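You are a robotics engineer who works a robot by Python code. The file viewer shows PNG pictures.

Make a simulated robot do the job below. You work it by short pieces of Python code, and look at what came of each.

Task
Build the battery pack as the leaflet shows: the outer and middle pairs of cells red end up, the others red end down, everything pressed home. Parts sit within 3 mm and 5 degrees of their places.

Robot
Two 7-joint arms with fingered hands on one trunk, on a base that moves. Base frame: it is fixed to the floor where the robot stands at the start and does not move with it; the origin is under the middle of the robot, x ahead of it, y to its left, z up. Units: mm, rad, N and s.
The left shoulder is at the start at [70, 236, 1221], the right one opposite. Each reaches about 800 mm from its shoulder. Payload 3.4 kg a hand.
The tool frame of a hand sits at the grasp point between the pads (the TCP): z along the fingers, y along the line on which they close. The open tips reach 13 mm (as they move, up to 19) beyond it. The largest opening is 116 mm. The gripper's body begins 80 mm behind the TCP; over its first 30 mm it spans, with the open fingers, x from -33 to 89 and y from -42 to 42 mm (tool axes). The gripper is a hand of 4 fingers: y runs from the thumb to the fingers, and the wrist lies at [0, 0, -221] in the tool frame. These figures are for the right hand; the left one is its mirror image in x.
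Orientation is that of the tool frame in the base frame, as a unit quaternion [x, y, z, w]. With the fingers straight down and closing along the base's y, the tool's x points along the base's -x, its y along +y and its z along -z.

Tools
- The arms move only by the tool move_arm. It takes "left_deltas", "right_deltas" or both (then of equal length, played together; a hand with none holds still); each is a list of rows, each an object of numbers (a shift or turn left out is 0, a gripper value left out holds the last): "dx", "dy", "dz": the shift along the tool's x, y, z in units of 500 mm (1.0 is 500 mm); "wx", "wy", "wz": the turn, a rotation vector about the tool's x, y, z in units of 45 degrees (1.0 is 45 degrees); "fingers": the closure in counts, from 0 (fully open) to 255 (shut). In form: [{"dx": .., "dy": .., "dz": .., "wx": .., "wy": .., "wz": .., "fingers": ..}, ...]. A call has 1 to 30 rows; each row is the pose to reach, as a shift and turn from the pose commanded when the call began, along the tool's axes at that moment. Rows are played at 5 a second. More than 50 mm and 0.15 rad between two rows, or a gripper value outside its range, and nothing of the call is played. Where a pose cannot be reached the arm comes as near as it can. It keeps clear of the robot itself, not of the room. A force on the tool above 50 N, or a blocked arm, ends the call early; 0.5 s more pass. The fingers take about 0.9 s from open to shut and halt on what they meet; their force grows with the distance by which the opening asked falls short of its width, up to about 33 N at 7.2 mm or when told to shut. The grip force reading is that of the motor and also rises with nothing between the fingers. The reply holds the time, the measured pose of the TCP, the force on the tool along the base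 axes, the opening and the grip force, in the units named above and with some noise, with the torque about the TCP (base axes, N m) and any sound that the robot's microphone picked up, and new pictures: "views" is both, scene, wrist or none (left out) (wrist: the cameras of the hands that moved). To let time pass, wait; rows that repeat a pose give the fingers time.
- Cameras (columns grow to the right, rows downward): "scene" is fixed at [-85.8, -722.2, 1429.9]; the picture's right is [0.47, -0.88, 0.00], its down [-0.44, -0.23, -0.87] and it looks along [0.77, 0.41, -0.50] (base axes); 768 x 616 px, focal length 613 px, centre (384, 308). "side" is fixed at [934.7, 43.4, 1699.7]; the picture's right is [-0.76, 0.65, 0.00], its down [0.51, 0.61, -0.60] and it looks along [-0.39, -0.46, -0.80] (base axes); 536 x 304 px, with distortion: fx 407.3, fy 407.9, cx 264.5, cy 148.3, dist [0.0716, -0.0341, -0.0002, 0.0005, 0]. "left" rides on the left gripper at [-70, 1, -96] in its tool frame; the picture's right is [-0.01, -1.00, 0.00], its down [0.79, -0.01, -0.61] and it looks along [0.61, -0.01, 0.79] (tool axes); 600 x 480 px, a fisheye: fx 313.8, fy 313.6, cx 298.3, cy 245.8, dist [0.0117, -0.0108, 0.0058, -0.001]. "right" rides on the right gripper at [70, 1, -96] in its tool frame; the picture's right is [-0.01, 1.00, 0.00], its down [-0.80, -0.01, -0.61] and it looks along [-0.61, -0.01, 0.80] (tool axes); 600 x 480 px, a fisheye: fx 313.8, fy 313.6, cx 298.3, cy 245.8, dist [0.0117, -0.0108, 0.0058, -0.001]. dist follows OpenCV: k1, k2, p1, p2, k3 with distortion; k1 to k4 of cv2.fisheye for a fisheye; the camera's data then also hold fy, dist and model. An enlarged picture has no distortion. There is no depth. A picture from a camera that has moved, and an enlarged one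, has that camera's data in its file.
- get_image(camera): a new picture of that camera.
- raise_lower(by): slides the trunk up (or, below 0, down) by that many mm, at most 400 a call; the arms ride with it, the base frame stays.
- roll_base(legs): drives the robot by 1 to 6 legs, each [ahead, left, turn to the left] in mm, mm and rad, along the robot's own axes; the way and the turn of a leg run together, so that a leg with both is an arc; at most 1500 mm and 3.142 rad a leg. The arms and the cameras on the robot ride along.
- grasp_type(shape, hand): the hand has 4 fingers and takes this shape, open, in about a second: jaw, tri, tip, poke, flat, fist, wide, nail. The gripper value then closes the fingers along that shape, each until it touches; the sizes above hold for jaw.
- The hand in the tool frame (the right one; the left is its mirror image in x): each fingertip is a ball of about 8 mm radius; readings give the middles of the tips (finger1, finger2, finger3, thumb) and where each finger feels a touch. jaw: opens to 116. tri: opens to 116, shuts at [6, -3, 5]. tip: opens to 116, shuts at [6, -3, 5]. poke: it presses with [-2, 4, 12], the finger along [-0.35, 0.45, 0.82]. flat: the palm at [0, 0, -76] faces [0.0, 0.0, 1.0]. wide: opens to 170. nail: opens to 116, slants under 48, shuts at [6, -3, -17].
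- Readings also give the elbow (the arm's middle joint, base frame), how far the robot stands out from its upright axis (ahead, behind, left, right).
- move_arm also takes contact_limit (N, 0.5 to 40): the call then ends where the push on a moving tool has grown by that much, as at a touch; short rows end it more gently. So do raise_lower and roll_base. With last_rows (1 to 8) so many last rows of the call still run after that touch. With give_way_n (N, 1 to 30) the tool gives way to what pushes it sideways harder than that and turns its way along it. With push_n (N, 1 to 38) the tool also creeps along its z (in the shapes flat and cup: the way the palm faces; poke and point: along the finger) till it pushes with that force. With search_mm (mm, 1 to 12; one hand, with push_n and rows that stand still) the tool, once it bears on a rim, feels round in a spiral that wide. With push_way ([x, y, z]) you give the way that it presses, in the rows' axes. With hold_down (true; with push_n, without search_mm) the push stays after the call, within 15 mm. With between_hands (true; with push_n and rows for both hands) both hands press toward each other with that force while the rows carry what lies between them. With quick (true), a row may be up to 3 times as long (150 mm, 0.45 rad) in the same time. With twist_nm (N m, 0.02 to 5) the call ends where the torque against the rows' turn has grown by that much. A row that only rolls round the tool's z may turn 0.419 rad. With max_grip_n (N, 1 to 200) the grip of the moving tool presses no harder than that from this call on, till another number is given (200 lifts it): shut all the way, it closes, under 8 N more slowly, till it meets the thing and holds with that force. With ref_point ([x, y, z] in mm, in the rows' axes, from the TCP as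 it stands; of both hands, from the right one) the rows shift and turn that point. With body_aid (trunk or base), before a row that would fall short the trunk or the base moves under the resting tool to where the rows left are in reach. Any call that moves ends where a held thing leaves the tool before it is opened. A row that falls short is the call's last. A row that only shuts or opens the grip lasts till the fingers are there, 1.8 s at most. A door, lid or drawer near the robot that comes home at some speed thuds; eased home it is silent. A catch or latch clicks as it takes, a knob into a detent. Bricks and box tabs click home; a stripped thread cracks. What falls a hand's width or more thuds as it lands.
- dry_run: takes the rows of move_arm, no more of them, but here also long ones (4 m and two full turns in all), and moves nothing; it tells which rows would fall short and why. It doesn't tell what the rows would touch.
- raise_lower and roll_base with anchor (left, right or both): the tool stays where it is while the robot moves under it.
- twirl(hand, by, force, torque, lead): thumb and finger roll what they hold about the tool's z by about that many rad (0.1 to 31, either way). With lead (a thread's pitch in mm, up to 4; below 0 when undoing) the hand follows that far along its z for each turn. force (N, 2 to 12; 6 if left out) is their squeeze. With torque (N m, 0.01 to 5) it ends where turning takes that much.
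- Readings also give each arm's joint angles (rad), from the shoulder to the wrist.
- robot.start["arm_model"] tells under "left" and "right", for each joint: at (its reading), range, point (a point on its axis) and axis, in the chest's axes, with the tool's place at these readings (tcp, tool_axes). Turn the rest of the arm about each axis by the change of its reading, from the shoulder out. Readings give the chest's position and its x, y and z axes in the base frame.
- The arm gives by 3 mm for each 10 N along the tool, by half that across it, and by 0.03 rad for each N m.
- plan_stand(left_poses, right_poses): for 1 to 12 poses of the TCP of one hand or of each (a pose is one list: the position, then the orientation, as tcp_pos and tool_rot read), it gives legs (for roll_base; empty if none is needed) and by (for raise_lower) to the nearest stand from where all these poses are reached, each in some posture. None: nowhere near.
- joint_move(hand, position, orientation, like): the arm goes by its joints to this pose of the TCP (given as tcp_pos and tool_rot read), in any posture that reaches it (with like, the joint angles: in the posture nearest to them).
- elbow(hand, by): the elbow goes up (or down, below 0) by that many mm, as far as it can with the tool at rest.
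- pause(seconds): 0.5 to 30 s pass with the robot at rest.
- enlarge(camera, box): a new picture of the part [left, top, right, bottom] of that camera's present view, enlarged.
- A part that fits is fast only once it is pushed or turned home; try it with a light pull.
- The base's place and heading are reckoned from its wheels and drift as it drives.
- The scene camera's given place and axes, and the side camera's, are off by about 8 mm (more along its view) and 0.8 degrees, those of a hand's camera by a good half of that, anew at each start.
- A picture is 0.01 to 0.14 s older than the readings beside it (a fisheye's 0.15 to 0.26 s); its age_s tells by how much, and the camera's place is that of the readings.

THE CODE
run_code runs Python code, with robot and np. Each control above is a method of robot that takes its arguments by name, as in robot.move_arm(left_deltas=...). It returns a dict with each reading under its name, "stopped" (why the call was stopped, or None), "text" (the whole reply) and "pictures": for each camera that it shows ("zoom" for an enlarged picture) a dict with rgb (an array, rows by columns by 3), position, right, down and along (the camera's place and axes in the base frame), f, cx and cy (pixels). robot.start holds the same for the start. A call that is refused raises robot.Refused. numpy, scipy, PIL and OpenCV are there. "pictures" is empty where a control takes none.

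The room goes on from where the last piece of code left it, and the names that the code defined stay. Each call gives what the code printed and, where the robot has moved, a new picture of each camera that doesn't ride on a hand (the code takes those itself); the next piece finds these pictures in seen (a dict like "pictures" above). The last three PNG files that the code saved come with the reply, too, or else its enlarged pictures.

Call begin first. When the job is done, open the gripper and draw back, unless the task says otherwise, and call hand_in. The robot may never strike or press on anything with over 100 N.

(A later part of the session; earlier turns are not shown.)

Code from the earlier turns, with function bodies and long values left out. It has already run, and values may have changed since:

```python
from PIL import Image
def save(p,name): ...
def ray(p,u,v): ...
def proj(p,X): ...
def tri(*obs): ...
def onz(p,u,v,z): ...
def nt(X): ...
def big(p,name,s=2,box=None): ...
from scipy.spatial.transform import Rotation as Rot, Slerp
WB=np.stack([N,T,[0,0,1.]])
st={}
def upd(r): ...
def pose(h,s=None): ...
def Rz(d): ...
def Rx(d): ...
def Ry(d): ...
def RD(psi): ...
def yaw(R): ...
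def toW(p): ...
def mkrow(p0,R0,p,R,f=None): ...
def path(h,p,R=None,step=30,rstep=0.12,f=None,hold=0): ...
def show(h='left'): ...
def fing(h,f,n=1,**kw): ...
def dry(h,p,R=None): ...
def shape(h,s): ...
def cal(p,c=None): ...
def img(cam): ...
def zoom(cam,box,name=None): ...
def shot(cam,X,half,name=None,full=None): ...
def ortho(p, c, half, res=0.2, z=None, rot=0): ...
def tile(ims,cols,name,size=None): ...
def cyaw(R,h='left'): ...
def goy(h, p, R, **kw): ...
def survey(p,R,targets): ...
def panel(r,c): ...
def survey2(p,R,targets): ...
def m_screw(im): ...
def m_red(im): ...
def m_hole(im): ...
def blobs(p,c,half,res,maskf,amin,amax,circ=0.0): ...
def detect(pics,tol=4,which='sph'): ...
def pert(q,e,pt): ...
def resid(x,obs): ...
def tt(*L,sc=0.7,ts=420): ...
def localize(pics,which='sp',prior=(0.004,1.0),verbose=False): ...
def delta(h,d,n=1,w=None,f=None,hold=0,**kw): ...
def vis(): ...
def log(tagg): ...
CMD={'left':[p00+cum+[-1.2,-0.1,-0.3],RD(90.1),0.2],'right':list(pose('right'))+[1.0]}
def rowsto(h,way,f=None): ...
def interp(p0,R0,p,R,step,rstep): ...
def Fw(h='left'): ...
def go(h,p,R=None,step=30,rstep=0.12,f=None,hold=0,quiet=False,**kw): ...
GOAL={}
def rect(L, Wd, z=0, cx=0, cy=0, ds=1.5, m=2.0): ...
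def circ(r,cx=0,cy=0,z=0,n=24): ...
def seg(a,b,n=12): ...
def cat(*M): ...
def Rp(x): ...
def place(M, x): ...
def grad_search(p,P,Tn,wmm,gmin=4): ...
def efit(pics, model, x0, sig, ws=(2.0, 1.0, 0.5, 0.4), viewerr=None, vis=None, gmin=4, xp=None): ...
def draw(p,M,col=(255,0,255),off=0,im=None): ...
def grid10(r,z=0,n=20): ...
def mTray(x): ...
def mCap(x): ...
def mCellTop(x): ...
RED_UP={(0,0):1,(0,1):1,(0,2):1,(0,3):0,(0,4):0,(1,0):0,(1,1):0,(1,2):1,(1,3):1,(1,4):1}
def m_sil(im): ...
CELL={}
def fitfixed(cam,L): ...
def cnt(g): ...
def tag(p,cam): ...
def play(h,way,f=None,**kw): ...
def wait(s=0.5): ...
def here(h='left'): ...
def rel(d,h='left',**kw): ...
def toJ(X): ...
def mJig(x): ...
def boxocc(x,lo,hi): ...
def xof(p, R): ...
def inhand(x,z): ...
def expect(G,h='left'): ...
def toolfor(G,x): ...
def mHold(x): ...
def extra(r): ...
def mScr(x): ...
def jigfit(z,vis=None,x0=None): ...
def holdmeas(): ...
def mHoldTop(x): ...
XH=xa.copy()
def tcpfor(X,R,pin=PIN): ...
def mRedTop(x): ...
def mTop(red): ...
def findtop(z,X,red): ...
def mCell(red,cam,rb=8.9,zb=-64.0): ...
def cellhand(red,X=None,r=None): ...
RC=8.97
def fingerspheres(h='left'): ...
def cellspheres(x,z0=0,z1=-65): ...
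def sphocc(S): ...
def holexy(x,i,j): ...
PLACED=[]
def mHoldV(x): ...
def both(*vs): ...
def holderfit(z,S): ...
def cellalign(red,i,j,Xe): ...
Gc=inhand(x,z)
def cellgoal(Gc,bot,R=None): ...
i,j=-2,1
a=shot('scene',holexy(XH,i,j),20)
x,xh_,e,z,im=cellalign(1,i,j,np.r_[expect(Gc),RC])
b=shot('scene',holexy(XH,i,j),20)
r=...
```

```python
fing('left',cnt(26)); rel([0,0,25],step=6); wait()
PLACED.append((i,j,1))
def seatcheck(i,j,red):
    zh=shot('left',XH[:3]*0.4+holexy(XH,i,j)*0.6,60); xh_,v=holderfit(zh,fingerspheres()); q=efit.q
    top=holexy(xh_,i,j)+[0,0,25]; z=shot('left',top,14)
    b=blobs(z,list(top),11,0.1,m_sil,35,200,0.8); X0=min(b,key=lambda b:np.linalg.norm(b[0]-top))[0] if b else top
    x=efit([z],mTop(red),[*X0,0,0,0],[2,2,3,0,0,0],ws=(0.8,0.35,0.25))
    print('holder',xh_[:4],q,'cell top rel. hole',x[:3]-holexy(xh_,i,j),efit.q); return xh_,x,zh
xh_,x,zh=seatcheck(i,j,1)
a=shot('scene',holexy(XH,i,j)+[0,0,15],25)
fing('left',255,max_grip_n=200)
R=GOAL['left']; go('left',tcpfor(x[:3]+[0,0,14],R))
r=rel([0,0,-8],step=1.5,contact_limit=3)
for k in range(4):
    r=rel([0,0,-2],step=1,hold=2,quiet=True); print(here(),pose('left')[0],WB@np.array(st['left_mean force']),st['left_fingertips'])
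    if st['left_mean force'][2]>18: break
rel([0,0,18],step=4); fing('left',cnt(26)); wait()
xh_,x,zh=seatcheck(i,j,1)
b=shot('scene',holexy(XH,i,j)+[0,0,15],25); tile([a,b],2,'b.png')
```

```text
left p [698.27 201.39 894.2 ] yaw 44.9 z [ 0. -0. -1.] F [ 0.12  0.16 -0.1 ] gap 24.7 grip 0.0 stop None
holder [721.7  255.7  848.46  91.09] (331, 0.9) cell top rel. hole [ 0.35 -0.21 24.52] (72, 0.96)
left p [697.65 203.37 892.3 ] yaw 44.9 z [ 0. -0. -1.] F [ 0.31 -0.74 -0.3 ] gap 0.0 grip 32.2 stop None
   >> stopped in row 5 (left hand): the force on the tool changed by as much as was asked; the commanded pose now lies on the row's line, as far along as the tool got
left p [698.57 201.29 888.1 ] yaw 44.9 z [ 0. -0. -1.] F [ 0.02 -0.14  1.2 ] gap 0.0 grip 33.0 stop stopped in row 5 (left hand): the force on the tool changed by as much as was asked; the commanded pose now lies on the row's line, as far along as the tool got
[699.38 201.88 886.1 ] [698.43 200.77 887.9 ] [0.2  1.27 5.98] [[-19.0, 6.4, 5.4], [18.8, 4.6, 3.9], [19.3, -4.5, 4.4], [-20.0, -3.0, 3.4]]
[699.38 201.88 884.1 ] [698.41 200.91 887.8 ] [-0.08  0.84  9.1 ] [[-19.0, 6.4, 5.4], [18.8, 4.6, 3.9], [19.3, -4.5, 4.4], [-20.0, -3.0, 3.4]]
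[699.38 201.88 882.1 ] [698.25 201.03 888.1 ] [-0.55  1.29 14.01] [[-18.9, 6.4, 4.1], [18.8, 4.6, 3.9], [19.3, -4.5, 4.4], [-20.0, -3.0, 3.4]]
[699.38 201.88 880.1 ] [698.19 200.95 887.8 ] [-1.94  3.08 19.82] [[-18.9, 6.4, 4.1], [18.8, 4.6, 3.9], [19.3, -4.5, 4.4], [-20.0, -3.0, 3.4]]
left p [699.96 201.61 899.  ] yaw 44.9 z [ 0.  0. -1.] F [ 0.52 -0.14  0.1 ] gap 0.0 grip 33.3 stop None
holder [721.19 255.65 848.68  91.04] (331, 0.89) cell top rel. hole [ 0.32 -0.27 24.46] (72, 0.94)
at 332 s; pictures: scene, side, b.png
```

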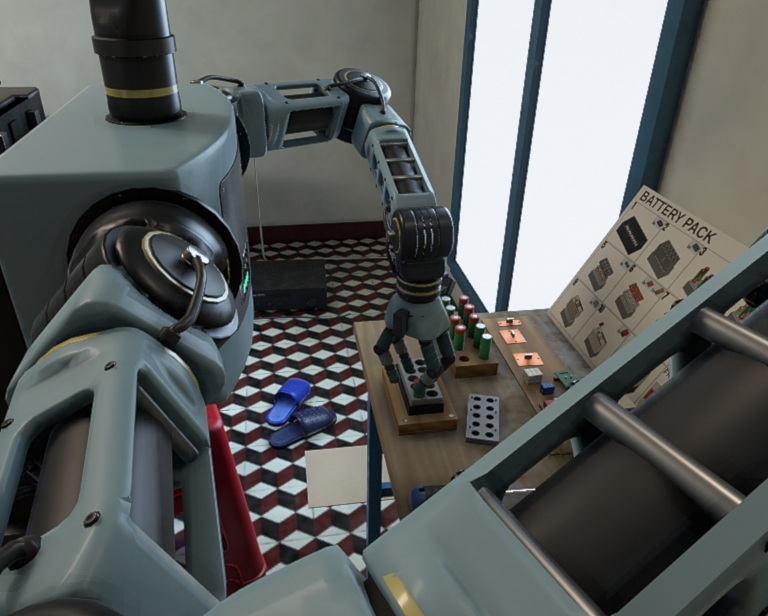

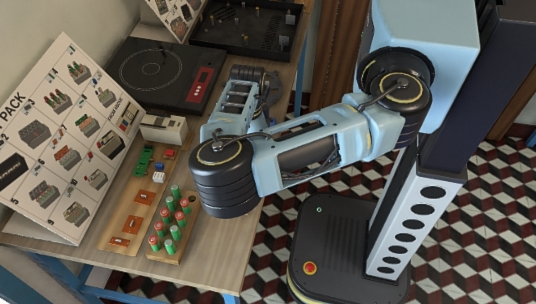

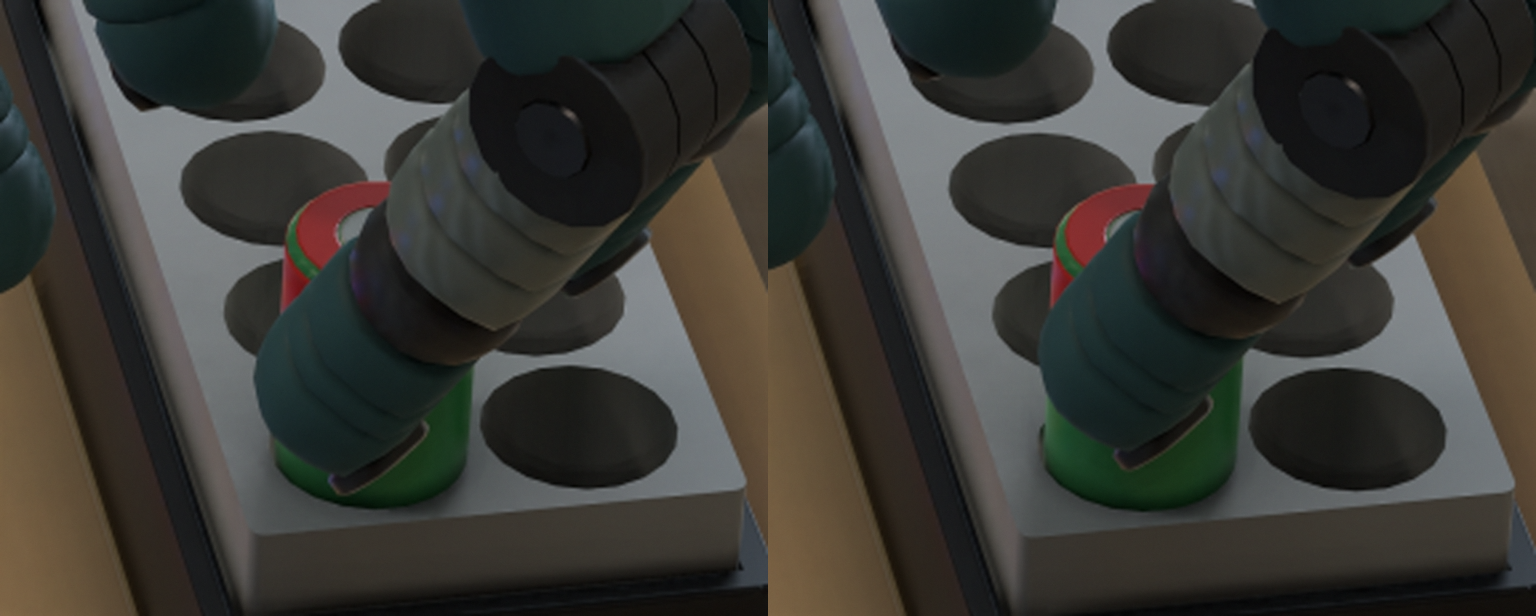

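```python
CL=63.7; OFF=xh_[:3]-XH[:3]; ROFF=np.array([0.3,-2.5,0.5]); GD=6.0
def turn(p,psi,f=None,quiet=True):
    # move with an explicit, continuous yaw (deg); PSI holds the present one
    global PSI
    p=np.array(p,float); p0=here(); n=int(np.ceil(abs(psi-PSI)/120)) or 1; y0=PSI
    for k in range(1,n+1):
        r=go('left',p0+(p-p0)*k/n,RD(y0+(psi-y0)*k/n),f=f,step=40,rstep=0.14,quiet=quiet)
        assert not r['stopped'] and 'out of reach' not in r['text']
    PSI=psi
PSI=45
def pickcell(k,psi):
    global ROFF
    red=RED_UP[k]; R=RD(psi); X=CELL[k]+ROFF
    if here()[2]<905: go('left',[*here()[:2],908],quiet=True)
    turn(tcpfor(X+[0,0,40],R),psi,f=cnt(26))
    go('left',tcpfor(X+[0,0,16],R),R,step=12,quiet=True); wait()
    z=shot('left',X,15); x=findtop(z,X,red); print('rack cell',k,x[:3]-CELL[k],efit.q)
    assert efit.q[1]>0.6 and np.linalg.norm(x[:3]-X)<4
    Xc=x[:3].copy(); Xc[2]=0.5*(Xc[2]+867.5); ROFF=Xc-CELL[k]
    r=go('left',tcpfor(Xc+[0,0,-GD],R),R,step=3,contact_limit=3,quiet=True); assert not r['stopped']
    fing('left',cnt(8),max_grip_n=10); wait(); print('gap',st['left_finger_gap'],st.get('left_touch'))
    assert 11<st['left_finger_gap']<16
    r=rel([0,0,26],step=4,contact_limit=6,quiet=True); assert not r['stopped']
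    r=rel([0,0,56],step=15,quiet=True); assert not r['stopped']; wait()
    z,x,m=cellhand(red); print('in hand',x[:3]-here(),x[4:6],efit.q)
    return z,x,m
def cellgoal(Gc,bot,R=None):
    R=GOAL['left'] if R is None else R
    return np.array(bot)-R@(Gc[0]+Gc[1]@[0,0,-CL])
def cellalign(red,i,j,Xe,full=True):
    global Gc
    if full:
        z,x,m=cellhand(red,Xe); q1=efit.q
    else:
        z=None; x=Xe; q1=None
    zh=shot('left',XH[:3]*0.4+holexy(XH,i,j)*0.6,56); 
    if not full:
        p,Rt=zh['pt'],zh['Rt']; x=np.r_[xof(p+Rt@Gc[0],Rt@Gc[1]),RC]
    else: Gc=inhand(x,z)
    m=mCell(red,zh['position'])
    xh_,v=holderfit(zh,fingerspheres()+cellspheres(x)); q2=efit.q
    bot=x[:3]+Rp(x)@[0,0,-CL]; e=holexy(xh_,i,j)-bot
    print('  tilt',x[4:6],q1,'holder',xh_[:4],q2,'err',e)
    M=mHoldV(xh_); ok=v(zh,M[0]); im=draw(zh,(M[0][ok],)); im=draw(zh,m(x),(255,255,0),im=im)
    return x,xh_,e,z,im
def lowest(xh_):
    # lowest TCP z at which fingers (as they are, and opened) clear the placed cells
    p,R=CMD['left'][:2]; zmin=0
    S=[(c-p,r) for c,r in fingerspheres()]
    S+=[(c+R[:,1]*np.sign((c@R[:,1]))*d,r) for c,r in S for d in(4,8,12,16) if d<=8 or c@R[:,0]>0]
    for q in PLACED:
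        h=holexy(xh_,*q[:2]); top=h[2]+24.5
        for c,r in S:
            d=max(0,np.linalg.norm((p+c-h)[:2])-9)
            if d<r+2: zmin=max(zmin,top+np.sqrt((r+2)**2-d*d)-c[2])
    return zmin
def placecell(red,i,j,psi):
    global OFF,Gc,IM
    H0=holexy(XH,i,j)+OFF
    turn(cellgoal(Gc,H0+[0,0,38],RD(psi)),psi)
    go('left',cellgoal(Gc,H0+[0,0,29]),quiet=True); wait()
    x,xh_,e,z,IM=cellalign(red,i,j,np.r_[expect(Gc),RC]); assert efit.q[1]>0.6 and np.linalg.norm(e[:2])<4
    OFF=xh_[:3]-XH[:3]
    if np.linalg.norm(e[:2])>0.8: rel([e[0],e[1],-1.2],quiet=True); e=e-[e[0],e[1],-1.2]
    r=rel([e[0],e[1],e[2]+4.5],step=3,contact_limit=3,quiet=True); assert not r['stopped']; wait()
    x,xh_,e,z,IM=cellalign(red,i,j,np.r_[expect(Gc),RC]); assert efit.q[1]>0.6 and np.linalg.norm(e[:2])<2.5
    for attempt in range(5):
        for k in range(4):
            if np.linalg.norm(e[:2])<0.3 and -e[2]<2.6: break
            rel([e[0],e[1],e[2]+(1.0 if -e[2]>1.8 else 2.4)],quiet=True); wait()
            x,xh_,e,z,IM=cellalign(red,i,j,np.r_[expect(Gc),RC]); assert np.linalg.norm(e[:2])<2.5
        z0=here()[2]+e[2]   # TCP height at which the foot is level with the rim
        r=go('left',[here()[0]+e[0],here()[1]+e[1],z0-2.5],step=2,hold=2,quiet=True); F=WB@np.array(st['left_mean force']); print('  entry force',F)
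        if F[2]<1.5:
            r=rel([0,0,-5],step=2,contact_limit=3,quiet=True)
            if not r['stopped']: break
        go('left',[*here()[:2],z0+2],quiet=True); wait()
        x,xh_,e,z,IM=cellalign(red,i,j,np.r_[expect(Gc),RC])
    else: raise RuntimeError('no entry')
    lean=(x[:3]-(x[:3]+Rp(x)@[0,0,-CL]))[:2]
    zf=z0-38.6; zl=max(zf,lowest(xh_)); print('  release',round(zl-zf,1),'mm above the floor')
    r=go('left',[*(here()[:2]-lean*(z0-zl)/CL),zl],step=3,contact_limit=4,quiet=True)
    assert not r['stopped'] or here()[2]<zf+3
    fing('left',cnt(25)); wait(); rel([0,0,max(10,905-here()[2])],step=8,quiet=True); wait()
    PLACED.append((i,j,red))
    xh_,x,zh=seatcheck(i,j,red); OFF=xh_[:3]-XH[:3]
    return zh
for ps in(-135,):
    p=tcpfor(CELL[1,4]+[0,0,40],RD(ps)); print(robot.plan_stand(left_poses=[[*(WB.T@p),*Rot.from_matrix(WB.T@RD(ps)).as_quat()]])['text'])
z,x,m=pickcell((0,1),45); Gc=inhand(x,z)
zh=placecell(1,-2,-1,45)
tile([IM,zh],2,'a.png'); shot('scene',XH[:3]+[0,0,10],55,'b.png')
```

```text
legs: []
by: -100.0
rack cell (0, 1) [ 0.42 -1.29 -0.19] (72, 0.96)
gap 13.5 [[-19.1, 8.8, 4.6], None, None, [-18.6, -7.5, 3.7]]
in hand [12.12 13.45  0.84] [-1.64 -0.88] (134, 0.95)
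  tilt [-0.99 -0.27] (134, 0.95) holder [721.34 255.61 850.44  91.09] (290, 0.92) err [  0.6   -0.24 -27.1 ]
  tilt [-0.82 -0.24] (134, 0.94) holder [721.69 255.69 850.05  91.11] (280, 0.92) err [ 0.37 -0.12 -4.95]
  tilt [-0.9  -0.32] (134, 0.95) holder [722.03 255.23 849.39  91.06] (279, 0.9) err [ 0.22 -0.37 -1.64]
  tilt [-0.83 -0.27] (134, 0.96) holder [722.19 255.71 849.71  90.98] (278, 0.9) err [ 0.14  0.41 -2.08]
  tilt [-0.9  -0.29] (134, 0.96) holder [722.24 255.83 850.03  90.98] (278, 0.9) err [ 0.04  0.2  -0.66]
  entry force [0.15 0.03 0.1 ]
  release 15.0 mm above the floor
holder [721.76 255.5  849.62  90.96] (295, 0.94) cell top rel. hole [ 0.05  0.26 24.56] (72, 0.96)
at 359 s; pictures: scene, side, a.png, b.png
```

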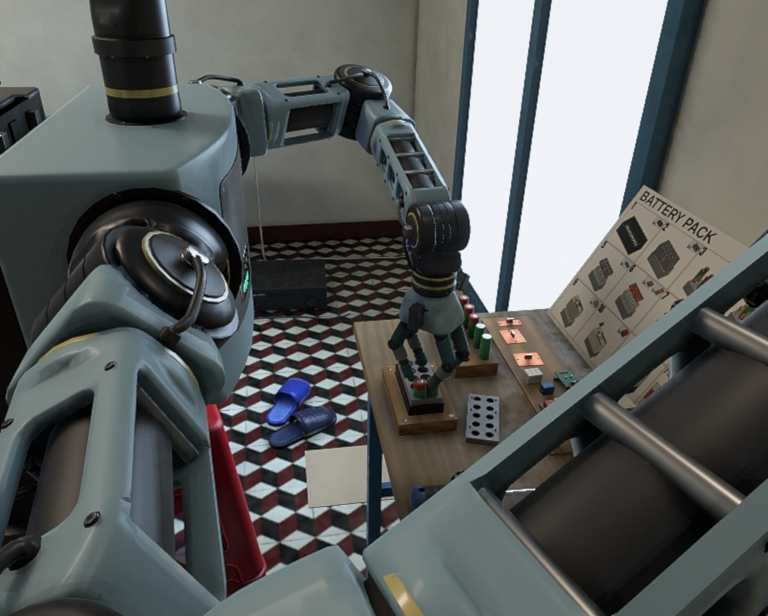

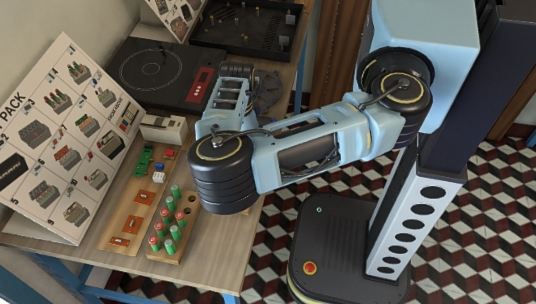

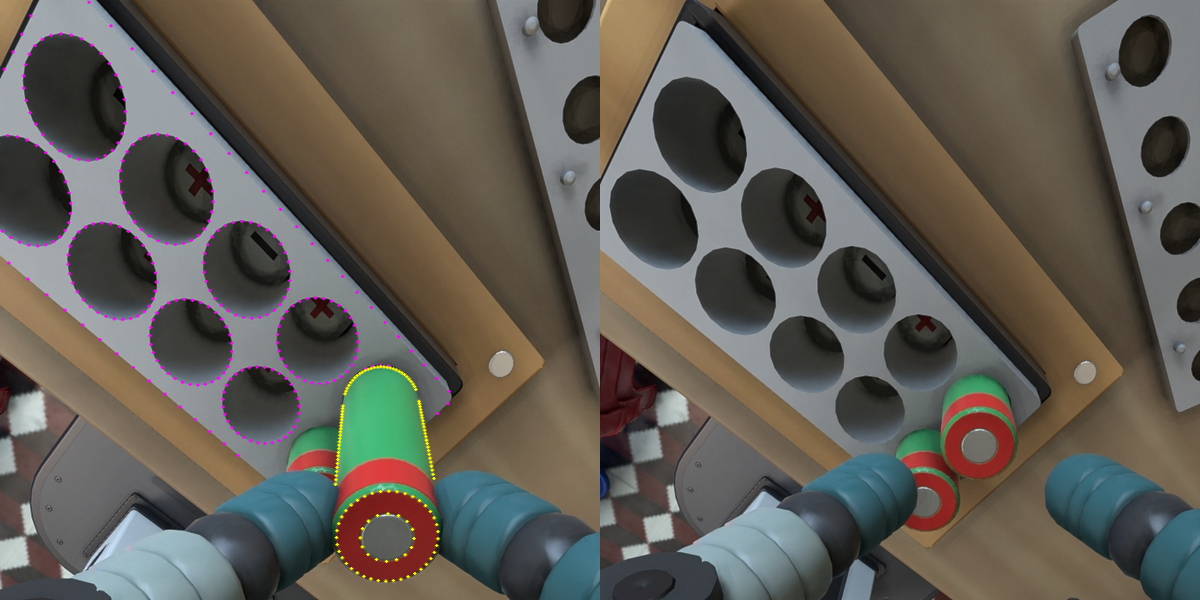

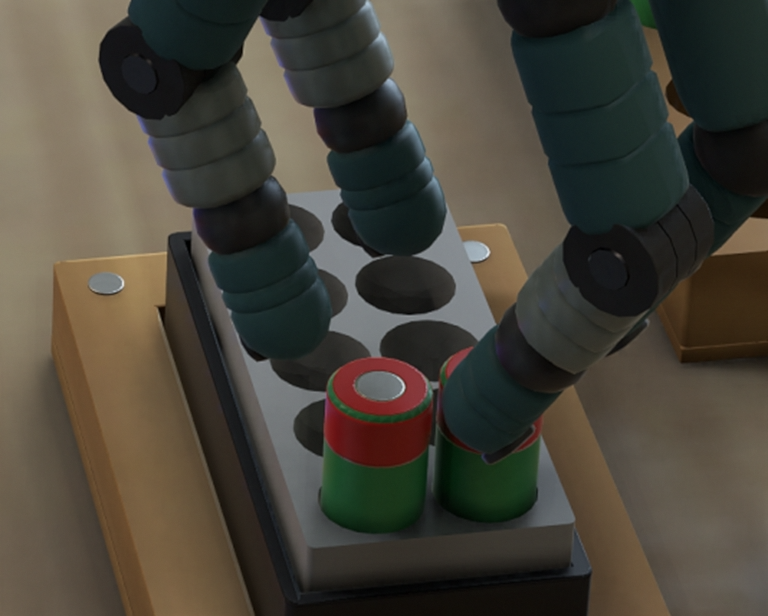

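```python
z,x,m=pickcell((0,2),45); Gc=inhand(x,z)
zh=placecell(1,0,-1,45)
tile([IM,zh],2,'a.png')
def dryturn(p,psi):
    p0=here(); n=14
    way=[(p0+(np.array(p)-p0)*k/n,RD(PSI+(psi-PSI)*k/n)) for k in range(1,n+1)]
    print(psi,robot.dry_run(left_deltas=rowsto('left',way))['text'])
for ps in(-135,-120,225,210): dryturn(tcpfor(CELL[1,4]+[0,0,40],RD(ps)),ps)
```

```text
rack cell (0, 2) [ 0.03 -1.81  0.73] (72, 0.96)
gap 12.3 [[-18.8, 9.4, 3.6], None, None, [-18.7, -9.1, 4.6]]
in hand [12.61 13.38  0.81] [-0.78 -0.18] (134, 0.93)
  tilt [-0.68 -0.18] (134, 0.94) holder [721.65 256.6  850.    91.08] (211, 0.95) err [ -0.01   0.92 -28.77]
  tilt [-0.74 -0.07] (134, 0.95) holder [721.55 257.18 849.08  91.19] (190, 0.93) err [-0.01  0.69 -5.41]
  tilt [-0.86 -0.05] (134, 0.97) holder [721.26 257.08 848.51  91.03] (176, 0.95) err [-0.3   0.02 -1.55]
  tilt [-0.86 -0.06] (134, 0.97) holder [720.95 257.12 849.33  91.04] (175, 0.95) err [-0.32  0.05 -1.58]
  tilt [-0.21  0.48] (133, 0.94) holder [721.48 257.43 849.24  90.97] (177, 0.94) err [ 0.76 -0.12 -2.48]
  tilt [-0.24  0.54] (133, 0.95) holder [722.04 256.9  849.25  90.99] (181, 0.93) err [ 0.66 -0.49 -0.87]
  entry force [-0.47 -0.14 -0.87]
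  release 14.8 mm above the floor
holder [721.49 256.66 848.69  90.92] (211, 0.95) cell top rel. hole [-0.19 -0.16 24.54] (72, 0.96)
-135 left hand would fall short: row 13, 14 (row 13: joint 7 at its end (1 is at the shoulder); short by 19.0 mm and 0.209 rad; another posture of the arm reaches the last pose; with body_aid the robot looks for a place from which the rows are in reach)
left fingertips at the last pose, as now bent (base frame): [[883.0, -411.0, 906.0], [921.0, -415.0, 906.0], [927.0, -376.0, 907.0], [889.0, -370.0, 906.0]]
-120 left hand would fall short: row 14 (row 14: joint 7 at its end (1 is at the shoulder); short by 23.0 mm and 0.227 rad; another posture of the arm reaches the last pose; with body_aid the robot looks for a place from which the rows are in reach)
left fingertips at the last pose, as now bent (base frame): [[889.0, -411.0, 906.0], [927.0, -405.0, 906.0], [921.0, -366.0, 907.0], [884.0, -370.0, 906.0]]
225 every row is in reach
left fingertips at the last pose, as now bent (base frame): [[883.0, -411.0, 906.0], [921.0, -415.0, 906.0], [927.0, -376.0, 907.0], [889.0, -370.0, 906.0]]
210 every row is in reach
left fingertips at the last pose, as now bent (base frame): [[878.0, -410.0, 906.0], [914.0, -424.0, 906.0], [929.0, -387.0, 907.0], [894.0, -371.0, 906.0]]
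at 386 s; pictures: scene, side, a.png
```

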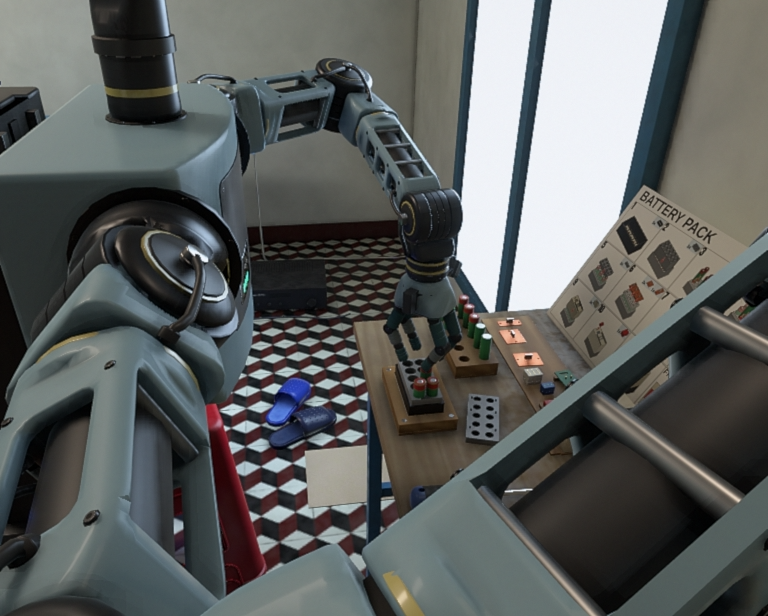

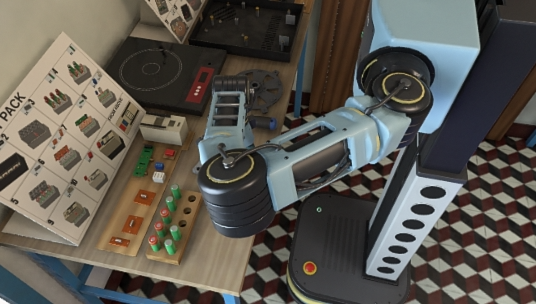

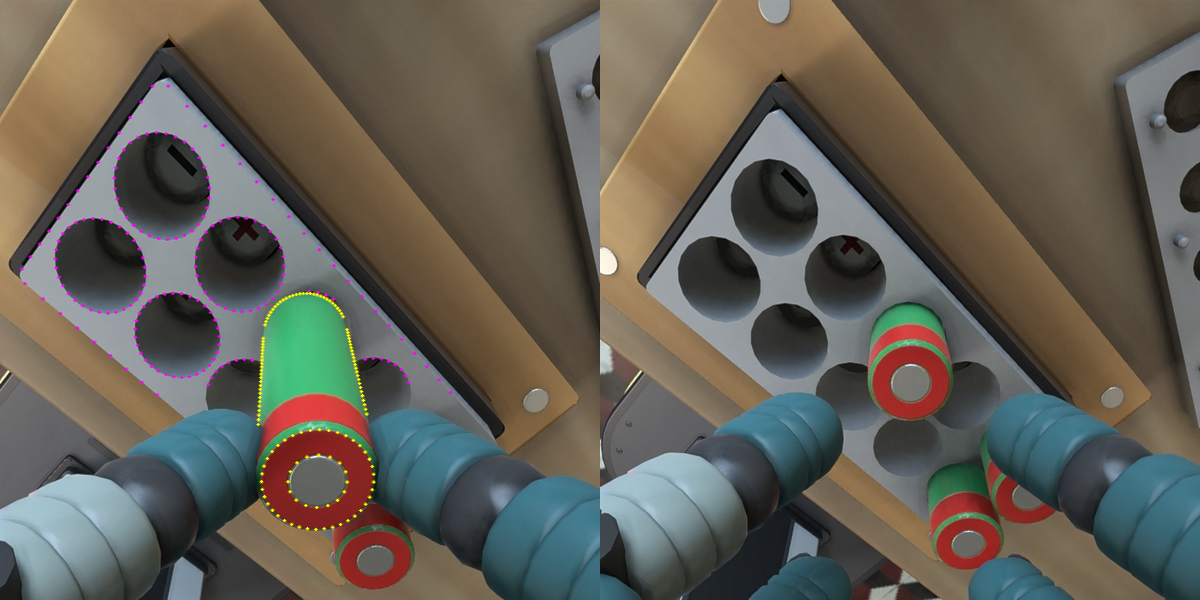

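```python
ims=[]
for k,ij,ps in [((1,4),(2,-1),180),((1,3),(2,1),190),((1,2),(0,1),170)]:
    z,x,m=pickcell(k,225); Gc=inhand(x,z)
    zh=placecell(1,*ij,ps); ims+=[IM,zh]
tile(ims[::2]+ims[1::2],3,'a.png',0.8); shot('scene',XH[:3]+[0,0,10],55,'b.png')
```

```text
rack cell (1, 4) [1.93 1.44 0.49] (72, 0.96)
gap 12.7 [[-18.0, 10.1, 4.1], None, None, [-19.0, -8.1, 3.7]]
in hand [-12.63 -14.24   0.94] [1.27 0.35] (134, 0.82)
  tilt [ 1.05 -0.61] (134, 0.93) holder [723.07 258.09 849.41  91.06] (234, 0.95) err [  1.54   1.52 -28.31]
  tilt [ 1.   -0.58] (134, 0.93) holder [722.59 258.23 849.52  91.14] (220, 0.96) err [-0.51  0.25 -4.35]
  tilt [ 0.94 -0.61] (133, 0.92) holder [722.68 258.12 848.85  91.08] (212, 0.95) err [ 0.12 -0.09 -1.75]
  entry force [ 0.24  0.55 -0.53]
  release 13.5 mm above the floor
holder [722.55 257.87 848.33  90.98] (210, 0.93) cell top rel. hole [ 0.49 -0.23 24.35] (72, 0.9)
rack cell (1, 3) [ 2.66 -0.05 -0.16] (72, 0.96)
gap 13.0 [[-19.1, 9.5, 4.5], None, None, [-18.6, -8.0, 4.2]]
in hand [-12.75 -14.55   1.74] [1.54 0.08] (134, 0.84)
  tilt [ 1.21 -0.75] (133, 0.93) holder [721.9  257.52 850.15  91.02] (189, 0.94) err [ -0.53  -0.09 -27.55]
  tilt [ 1.26 -0.67] (132, 0.95) holder [721.33 258.07 848.91  91.  ] (169, 0.92) err [-0.47  0.5  -5.78]
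  tilt [ 1.2  -0.71] (132, 0.95) holder [721.96 258.84 848.98  90.96] (148, 0.91) err [ 0.61  0.82 -0.91]
  tilt [ 1.19 -0.75] (134, 0.91) holder [722.24 258.01 849.01  90.99] (155, 0.92) err [ 0.2  -0.8  -2.35]
  tilt [ 1.19 -0.62] (134, 0.94) holder [721.57 258.77 848.99  90.99] (158, 0.92) err [-0.53  0.74 -1.05]
  tilt [ 1.23 -0.79] (133, 0.94) holder [721.93 258.77 848.88  91.06] (154, 0.91) err [ 0.14 -0.01 -2.48]
  entry force [-0.36 -0.27 -0.51]
  release 11.3 mm above the floor
holder [721.84 258.4  848.63  91.2 ] (153, 0.92) cell top rel. hole [-0.14  0.29 24.29] (72, 0.9)
rack cell (1, 2) [ 1.32 -0.73  0.77] (72, 0.94)
gap 14.4 [[-19.2, 9.2, 4.4], None, None, [-19.2, -8.2, 4.2]]
in hand [-12.56 -13.76   1.11] [0.97 0.08] (134, 0.78)
  tilt [ 0.13 -0.39] (134, 0.89) holder [721.65 255.6  849.91  91.2 ] (130, 0.91) err [  0.18  -2.3  -27.97]
  tilt [ 0.25 -0.48] (134, 0.94) holder [721.68 256.11 849.35  91.16] (102, 0.91) err [-0.03  0.36 -5.15]
  tilt [ 0.14 -0.39] (134, 0.96) holder [721.43 256.28 849.15  91.18] (103, 0.87) err [-0.15  0.26 -1.23]
  tilt [ 0.2  -0.48] (134, 0.93) holder [721.08 256.23 848.74  91.07] (99, 0.94) err [-0.46 -0.11 -2.77]
  tilt [ 0.14 -0.43] (134, 0.96) holder [721.27 256.88 848.69  91.25] (95, 0.92) err [ 0.25  0.74 -1.08]
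  tilt [ 0.21 -0.51] (134, 0.94) holder [721.34 257.2  849.34  91.15] (99, 0.91) err [-0.01  0.23 -1.74]
  entry force [0.2  0.24 2.07]
  tilt [-0.36 -0.43] (134, 0.93) holder [721.49 256.26 848.66  91.22] (96, 0.92) err [ 0.24 -0.52 -2.79]
  tilt [-0.38 -0.31] (134, 0.94) holder [721.62 256.86 848.8   91.23] (92, 0.9) err [ 0.21  0.67 -0.7 ]
  tilt [ 0.37 -0.46] (131, 0.92) holder [721.43 256.81 848.73  91.2 ] (94, 0.9) err [-0.29 -0.61 -2.6 ]
  tilt [ 0.32 -0.54] (134, 0.95) holder [721.25 256.68 848.57  91.2 ] (96, 0.86) err [-0.29 -0.08 -1.08]
  tilt [ 0.32 -0.49] (134, 0.94) holder [721.44 256.49 848.98  91.22] (92, 0.9) err [ 0.24 -0.19 -2.01]
  entry force [ 0.05 -0.19 -0.87]
  release 13.9 mm above the floor
holder [721.17 255.81 848.8   91.09] (106, 0.88) cell top rel. hole [ 0.39 -0.28 24.29] (72, 0.93)
at 479 s; pictures: scene, side, a.png, b.png
```

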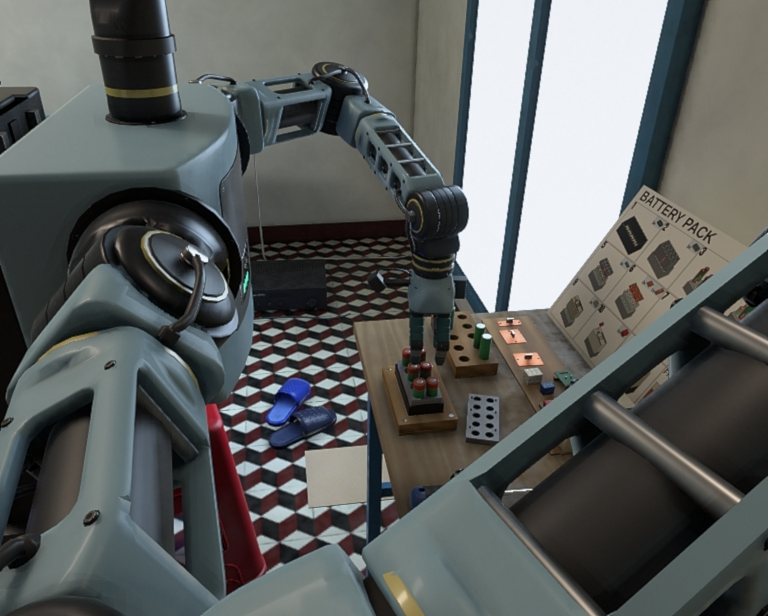

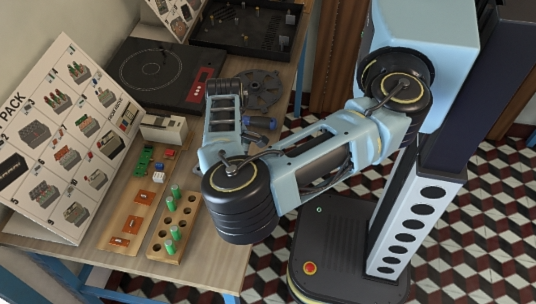

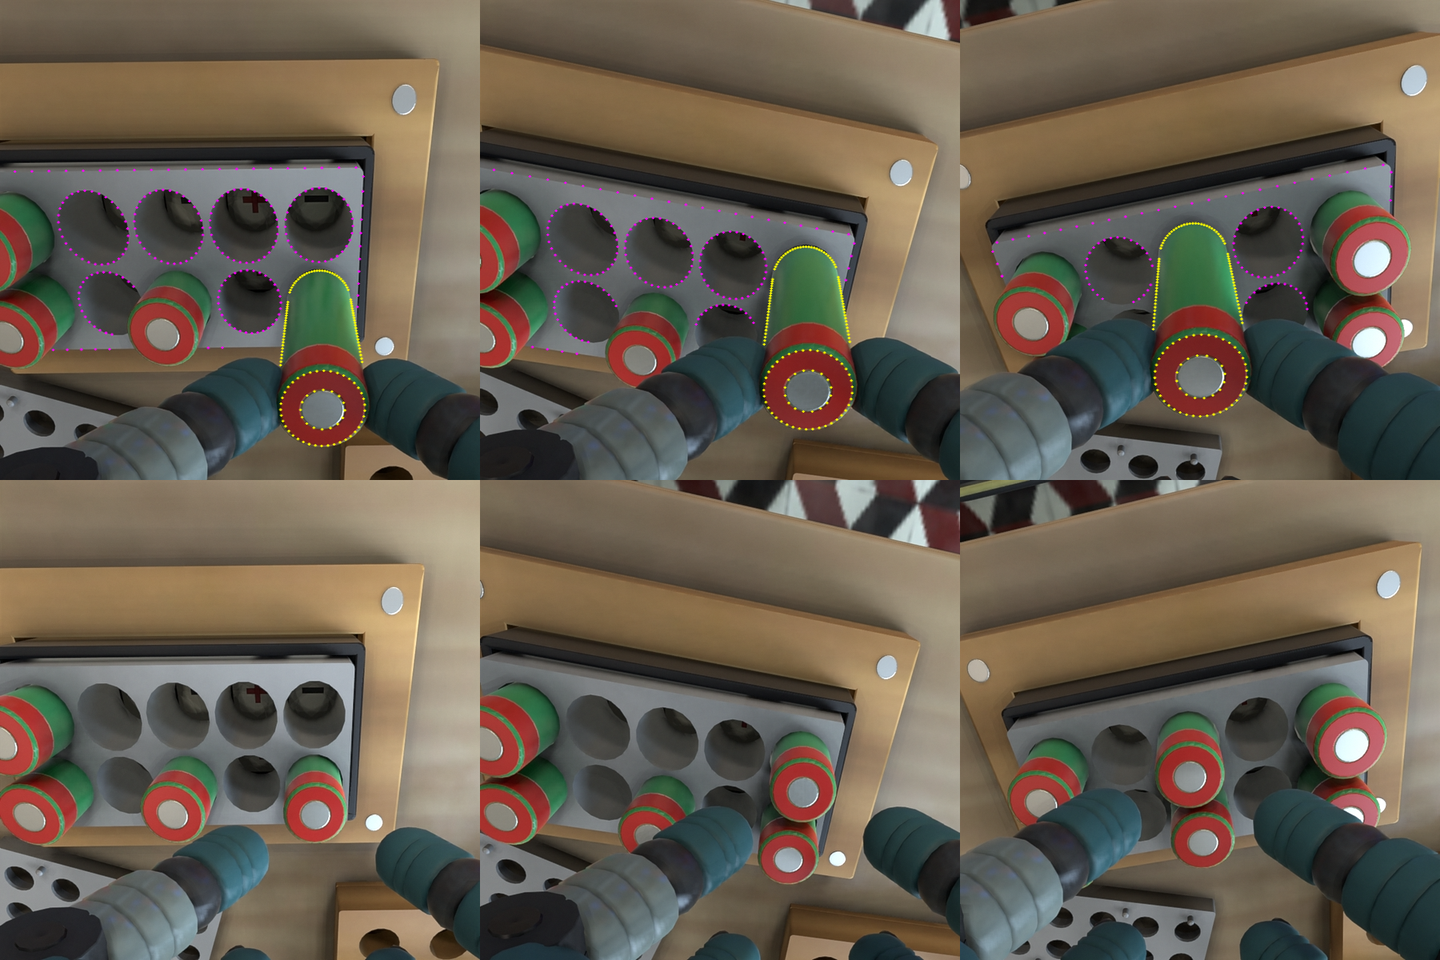

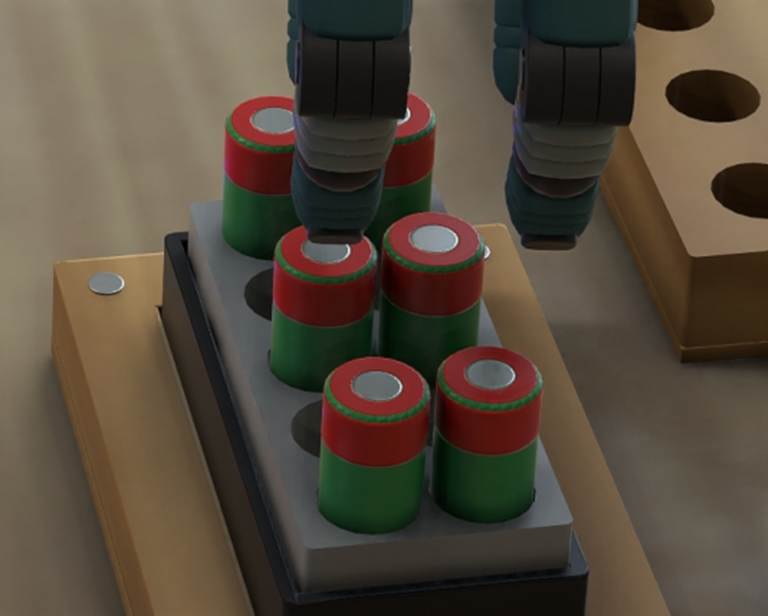

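```python
def placecell(red,i,j,psi):
    global OFF,Gc,IM
    H0=holexy(XH,i,j)+OFF
    turn(cellgoal(Gc,H0+[0,0,40],RD(psi)),psi)
    go('left',cellgoal(Gc,H0+[0,0,30]),quiet=True); wait()
    x,xh_,e,z,IM=cellalign(red,i,j,np.r_[expect(Gc),RC]); assert efit.q[1]>0.6 and np.linalg.norm(e[:2])<4
    OFF=xh_[:3]-XH[:3]
    if np.linalg.norm(e[:2])>0.6: rel([e[0],e[1],-1.5],quiet=True); e=e-[e[0],e[1],-1.5]
    r=rel([e[0],e[1],e[2]+5],step=3,contact_limit=3,quiet=True); assert not r['stopped']; wait()
    x,xh_,e,z,IM=cellalign(red,i,j,np.r_[expect(Gc),RC]); assert efit.q[1]>0.6 and np.linalg.norm(e[:2])<1.8
    for attempt in range(5):
        for k in range(3):
            if np.linalg.norm(e[:2])<0.35 and -e[2]<2.6 and k>0: break
            if -e[2]<3.5: rel([0,0,3],quiet=True); e=e-[0,0,3]
            rel([0.8*e[0],0.8*e[1],e[2]+1.5],quiet=True); wait()
            x,xh_,e,z,IM=cellalign(red,i,j,np.r_[expect(Gc),RC]); assert np.linalg.norm(e[:2])<1.8
        z0=here()[2]+e[2]
        r=go('left',[here()[0]+0.7*e[0],here()[1]+0.7*e[1],z0-2.5],step=2,hold=2,quiet=True); F=WB@np.array(st['left_mean force']); print('  entry force',F)
        if F[2]<1.5:
            r=rel([0,0,-5],step=2,contact_limit=3,quiet=True)
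            if not r['stopped']: break
        go('left',[*here()[:2],z0+4.5],quiet=True); wait()
        x,xh_,e,z,IM=cellalign(red,i,j,np.r_[expect(Gc),RC])
    else: raise RuntimeError('no entry')
    lean=(x[:3]-(x[:3]+Rp(x)@[0,0,-CL]))[:2]
    zf=z0-38.6; zl=max(zf,lowest(xh_)); print('  release',round(zl-zf,1),'mm above the floor')
    r=go('left',[*(here()[:2]-lean*(z0-zl)/CL),zl],step=3,contact_limit=4,quiet=True)
    assert not r['stopped'] or here()[2]<zf+3
    fing('left',cnt(25)); wait(); rel([0,0,max(10,905-here()[2])],step=8,quiet=True); wait()
    PLACED.append((i,j,red))
    xh_,x,zh=seatcheck(i,j,red); OFF=xh_[:3]-XH[:3]
    return zh
z,x,m=pickcell((1,0),135); Gc=inhand(x,z)
Image.fromarray(draw(z,m(x))).resize((1200,1200),Image.LANCZOS).save('a.png')
zs=shot('scene',x[:3]+[0,0,-35],45,'b.png')
```

```text
rack cell (1, 0) [ 1.62 -1.17  0.65] (18, 0.56)
Traceback (most recent call last):
  File "code50", line 34, in <module>
    z,x,m=pickcell((1,0),135); Gc=inhand(x,z)
          ~~~~~~~~^^^^^^^^^^^
  File "code47", line 19, in pickcell
    assert efit.q[1]>0.6 and np.linalg.norm(x[:3]-X)<4
           ^^^^^^^^^^^^^^^^^^^^^^^^^^^^^^^^^^^^^^^^^^^
AssertionError
at 482 s; pictures: scene, side, 1088_zoom.png
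```

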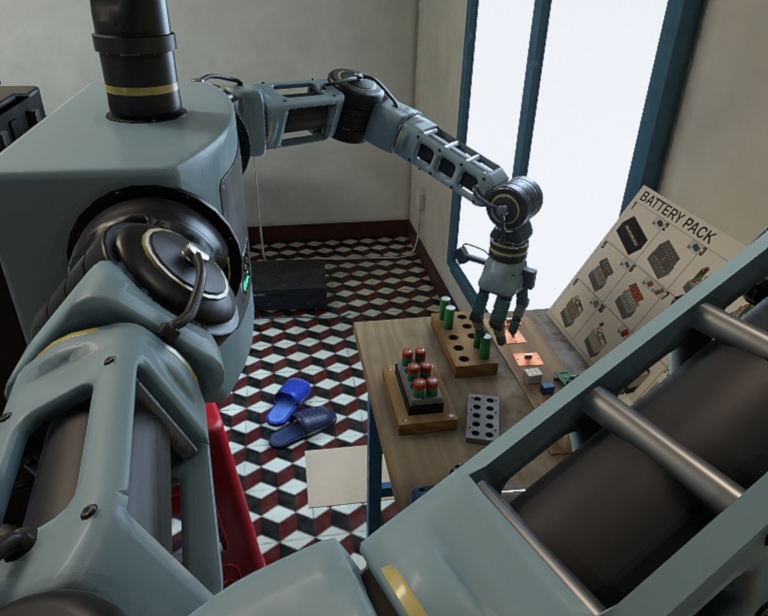

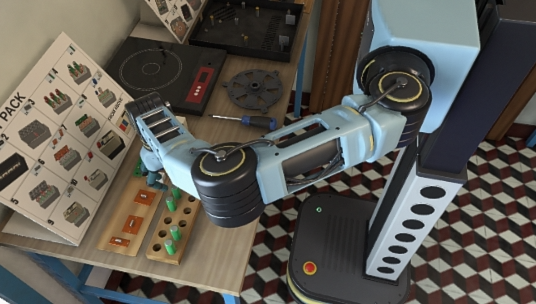

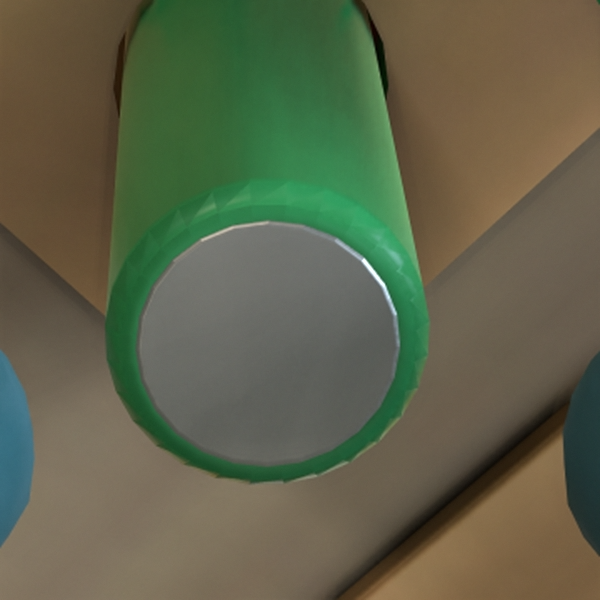

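```python
def m_sil(im): return (im.min(2)>0.78*im.max(2))&(im.min(2)>40)
z,x,m=pickcell((1,0),135); Gc=inhand(x,z)
Image.fromarray(draw(z,m(x))).resize((1200,1200),Image.LANCZOS).save('a.png')
zs=shot('scene',x[:3]+[0,0,-35],45,'b.png')
```

```text
rack cell (1, 0) [ 0.87 -3.86  1.17] (60, 0.97)
gap 13.8 [[-18.7, 9.2, 3.7], None, None, [-19.2, -8.8, 3.9]]
in hand [-13.32  12.52   1.11] [ 0.5  -1.23] (134, 0.84)
at 493 s; pictures: scene, side, a.png, b.png
```

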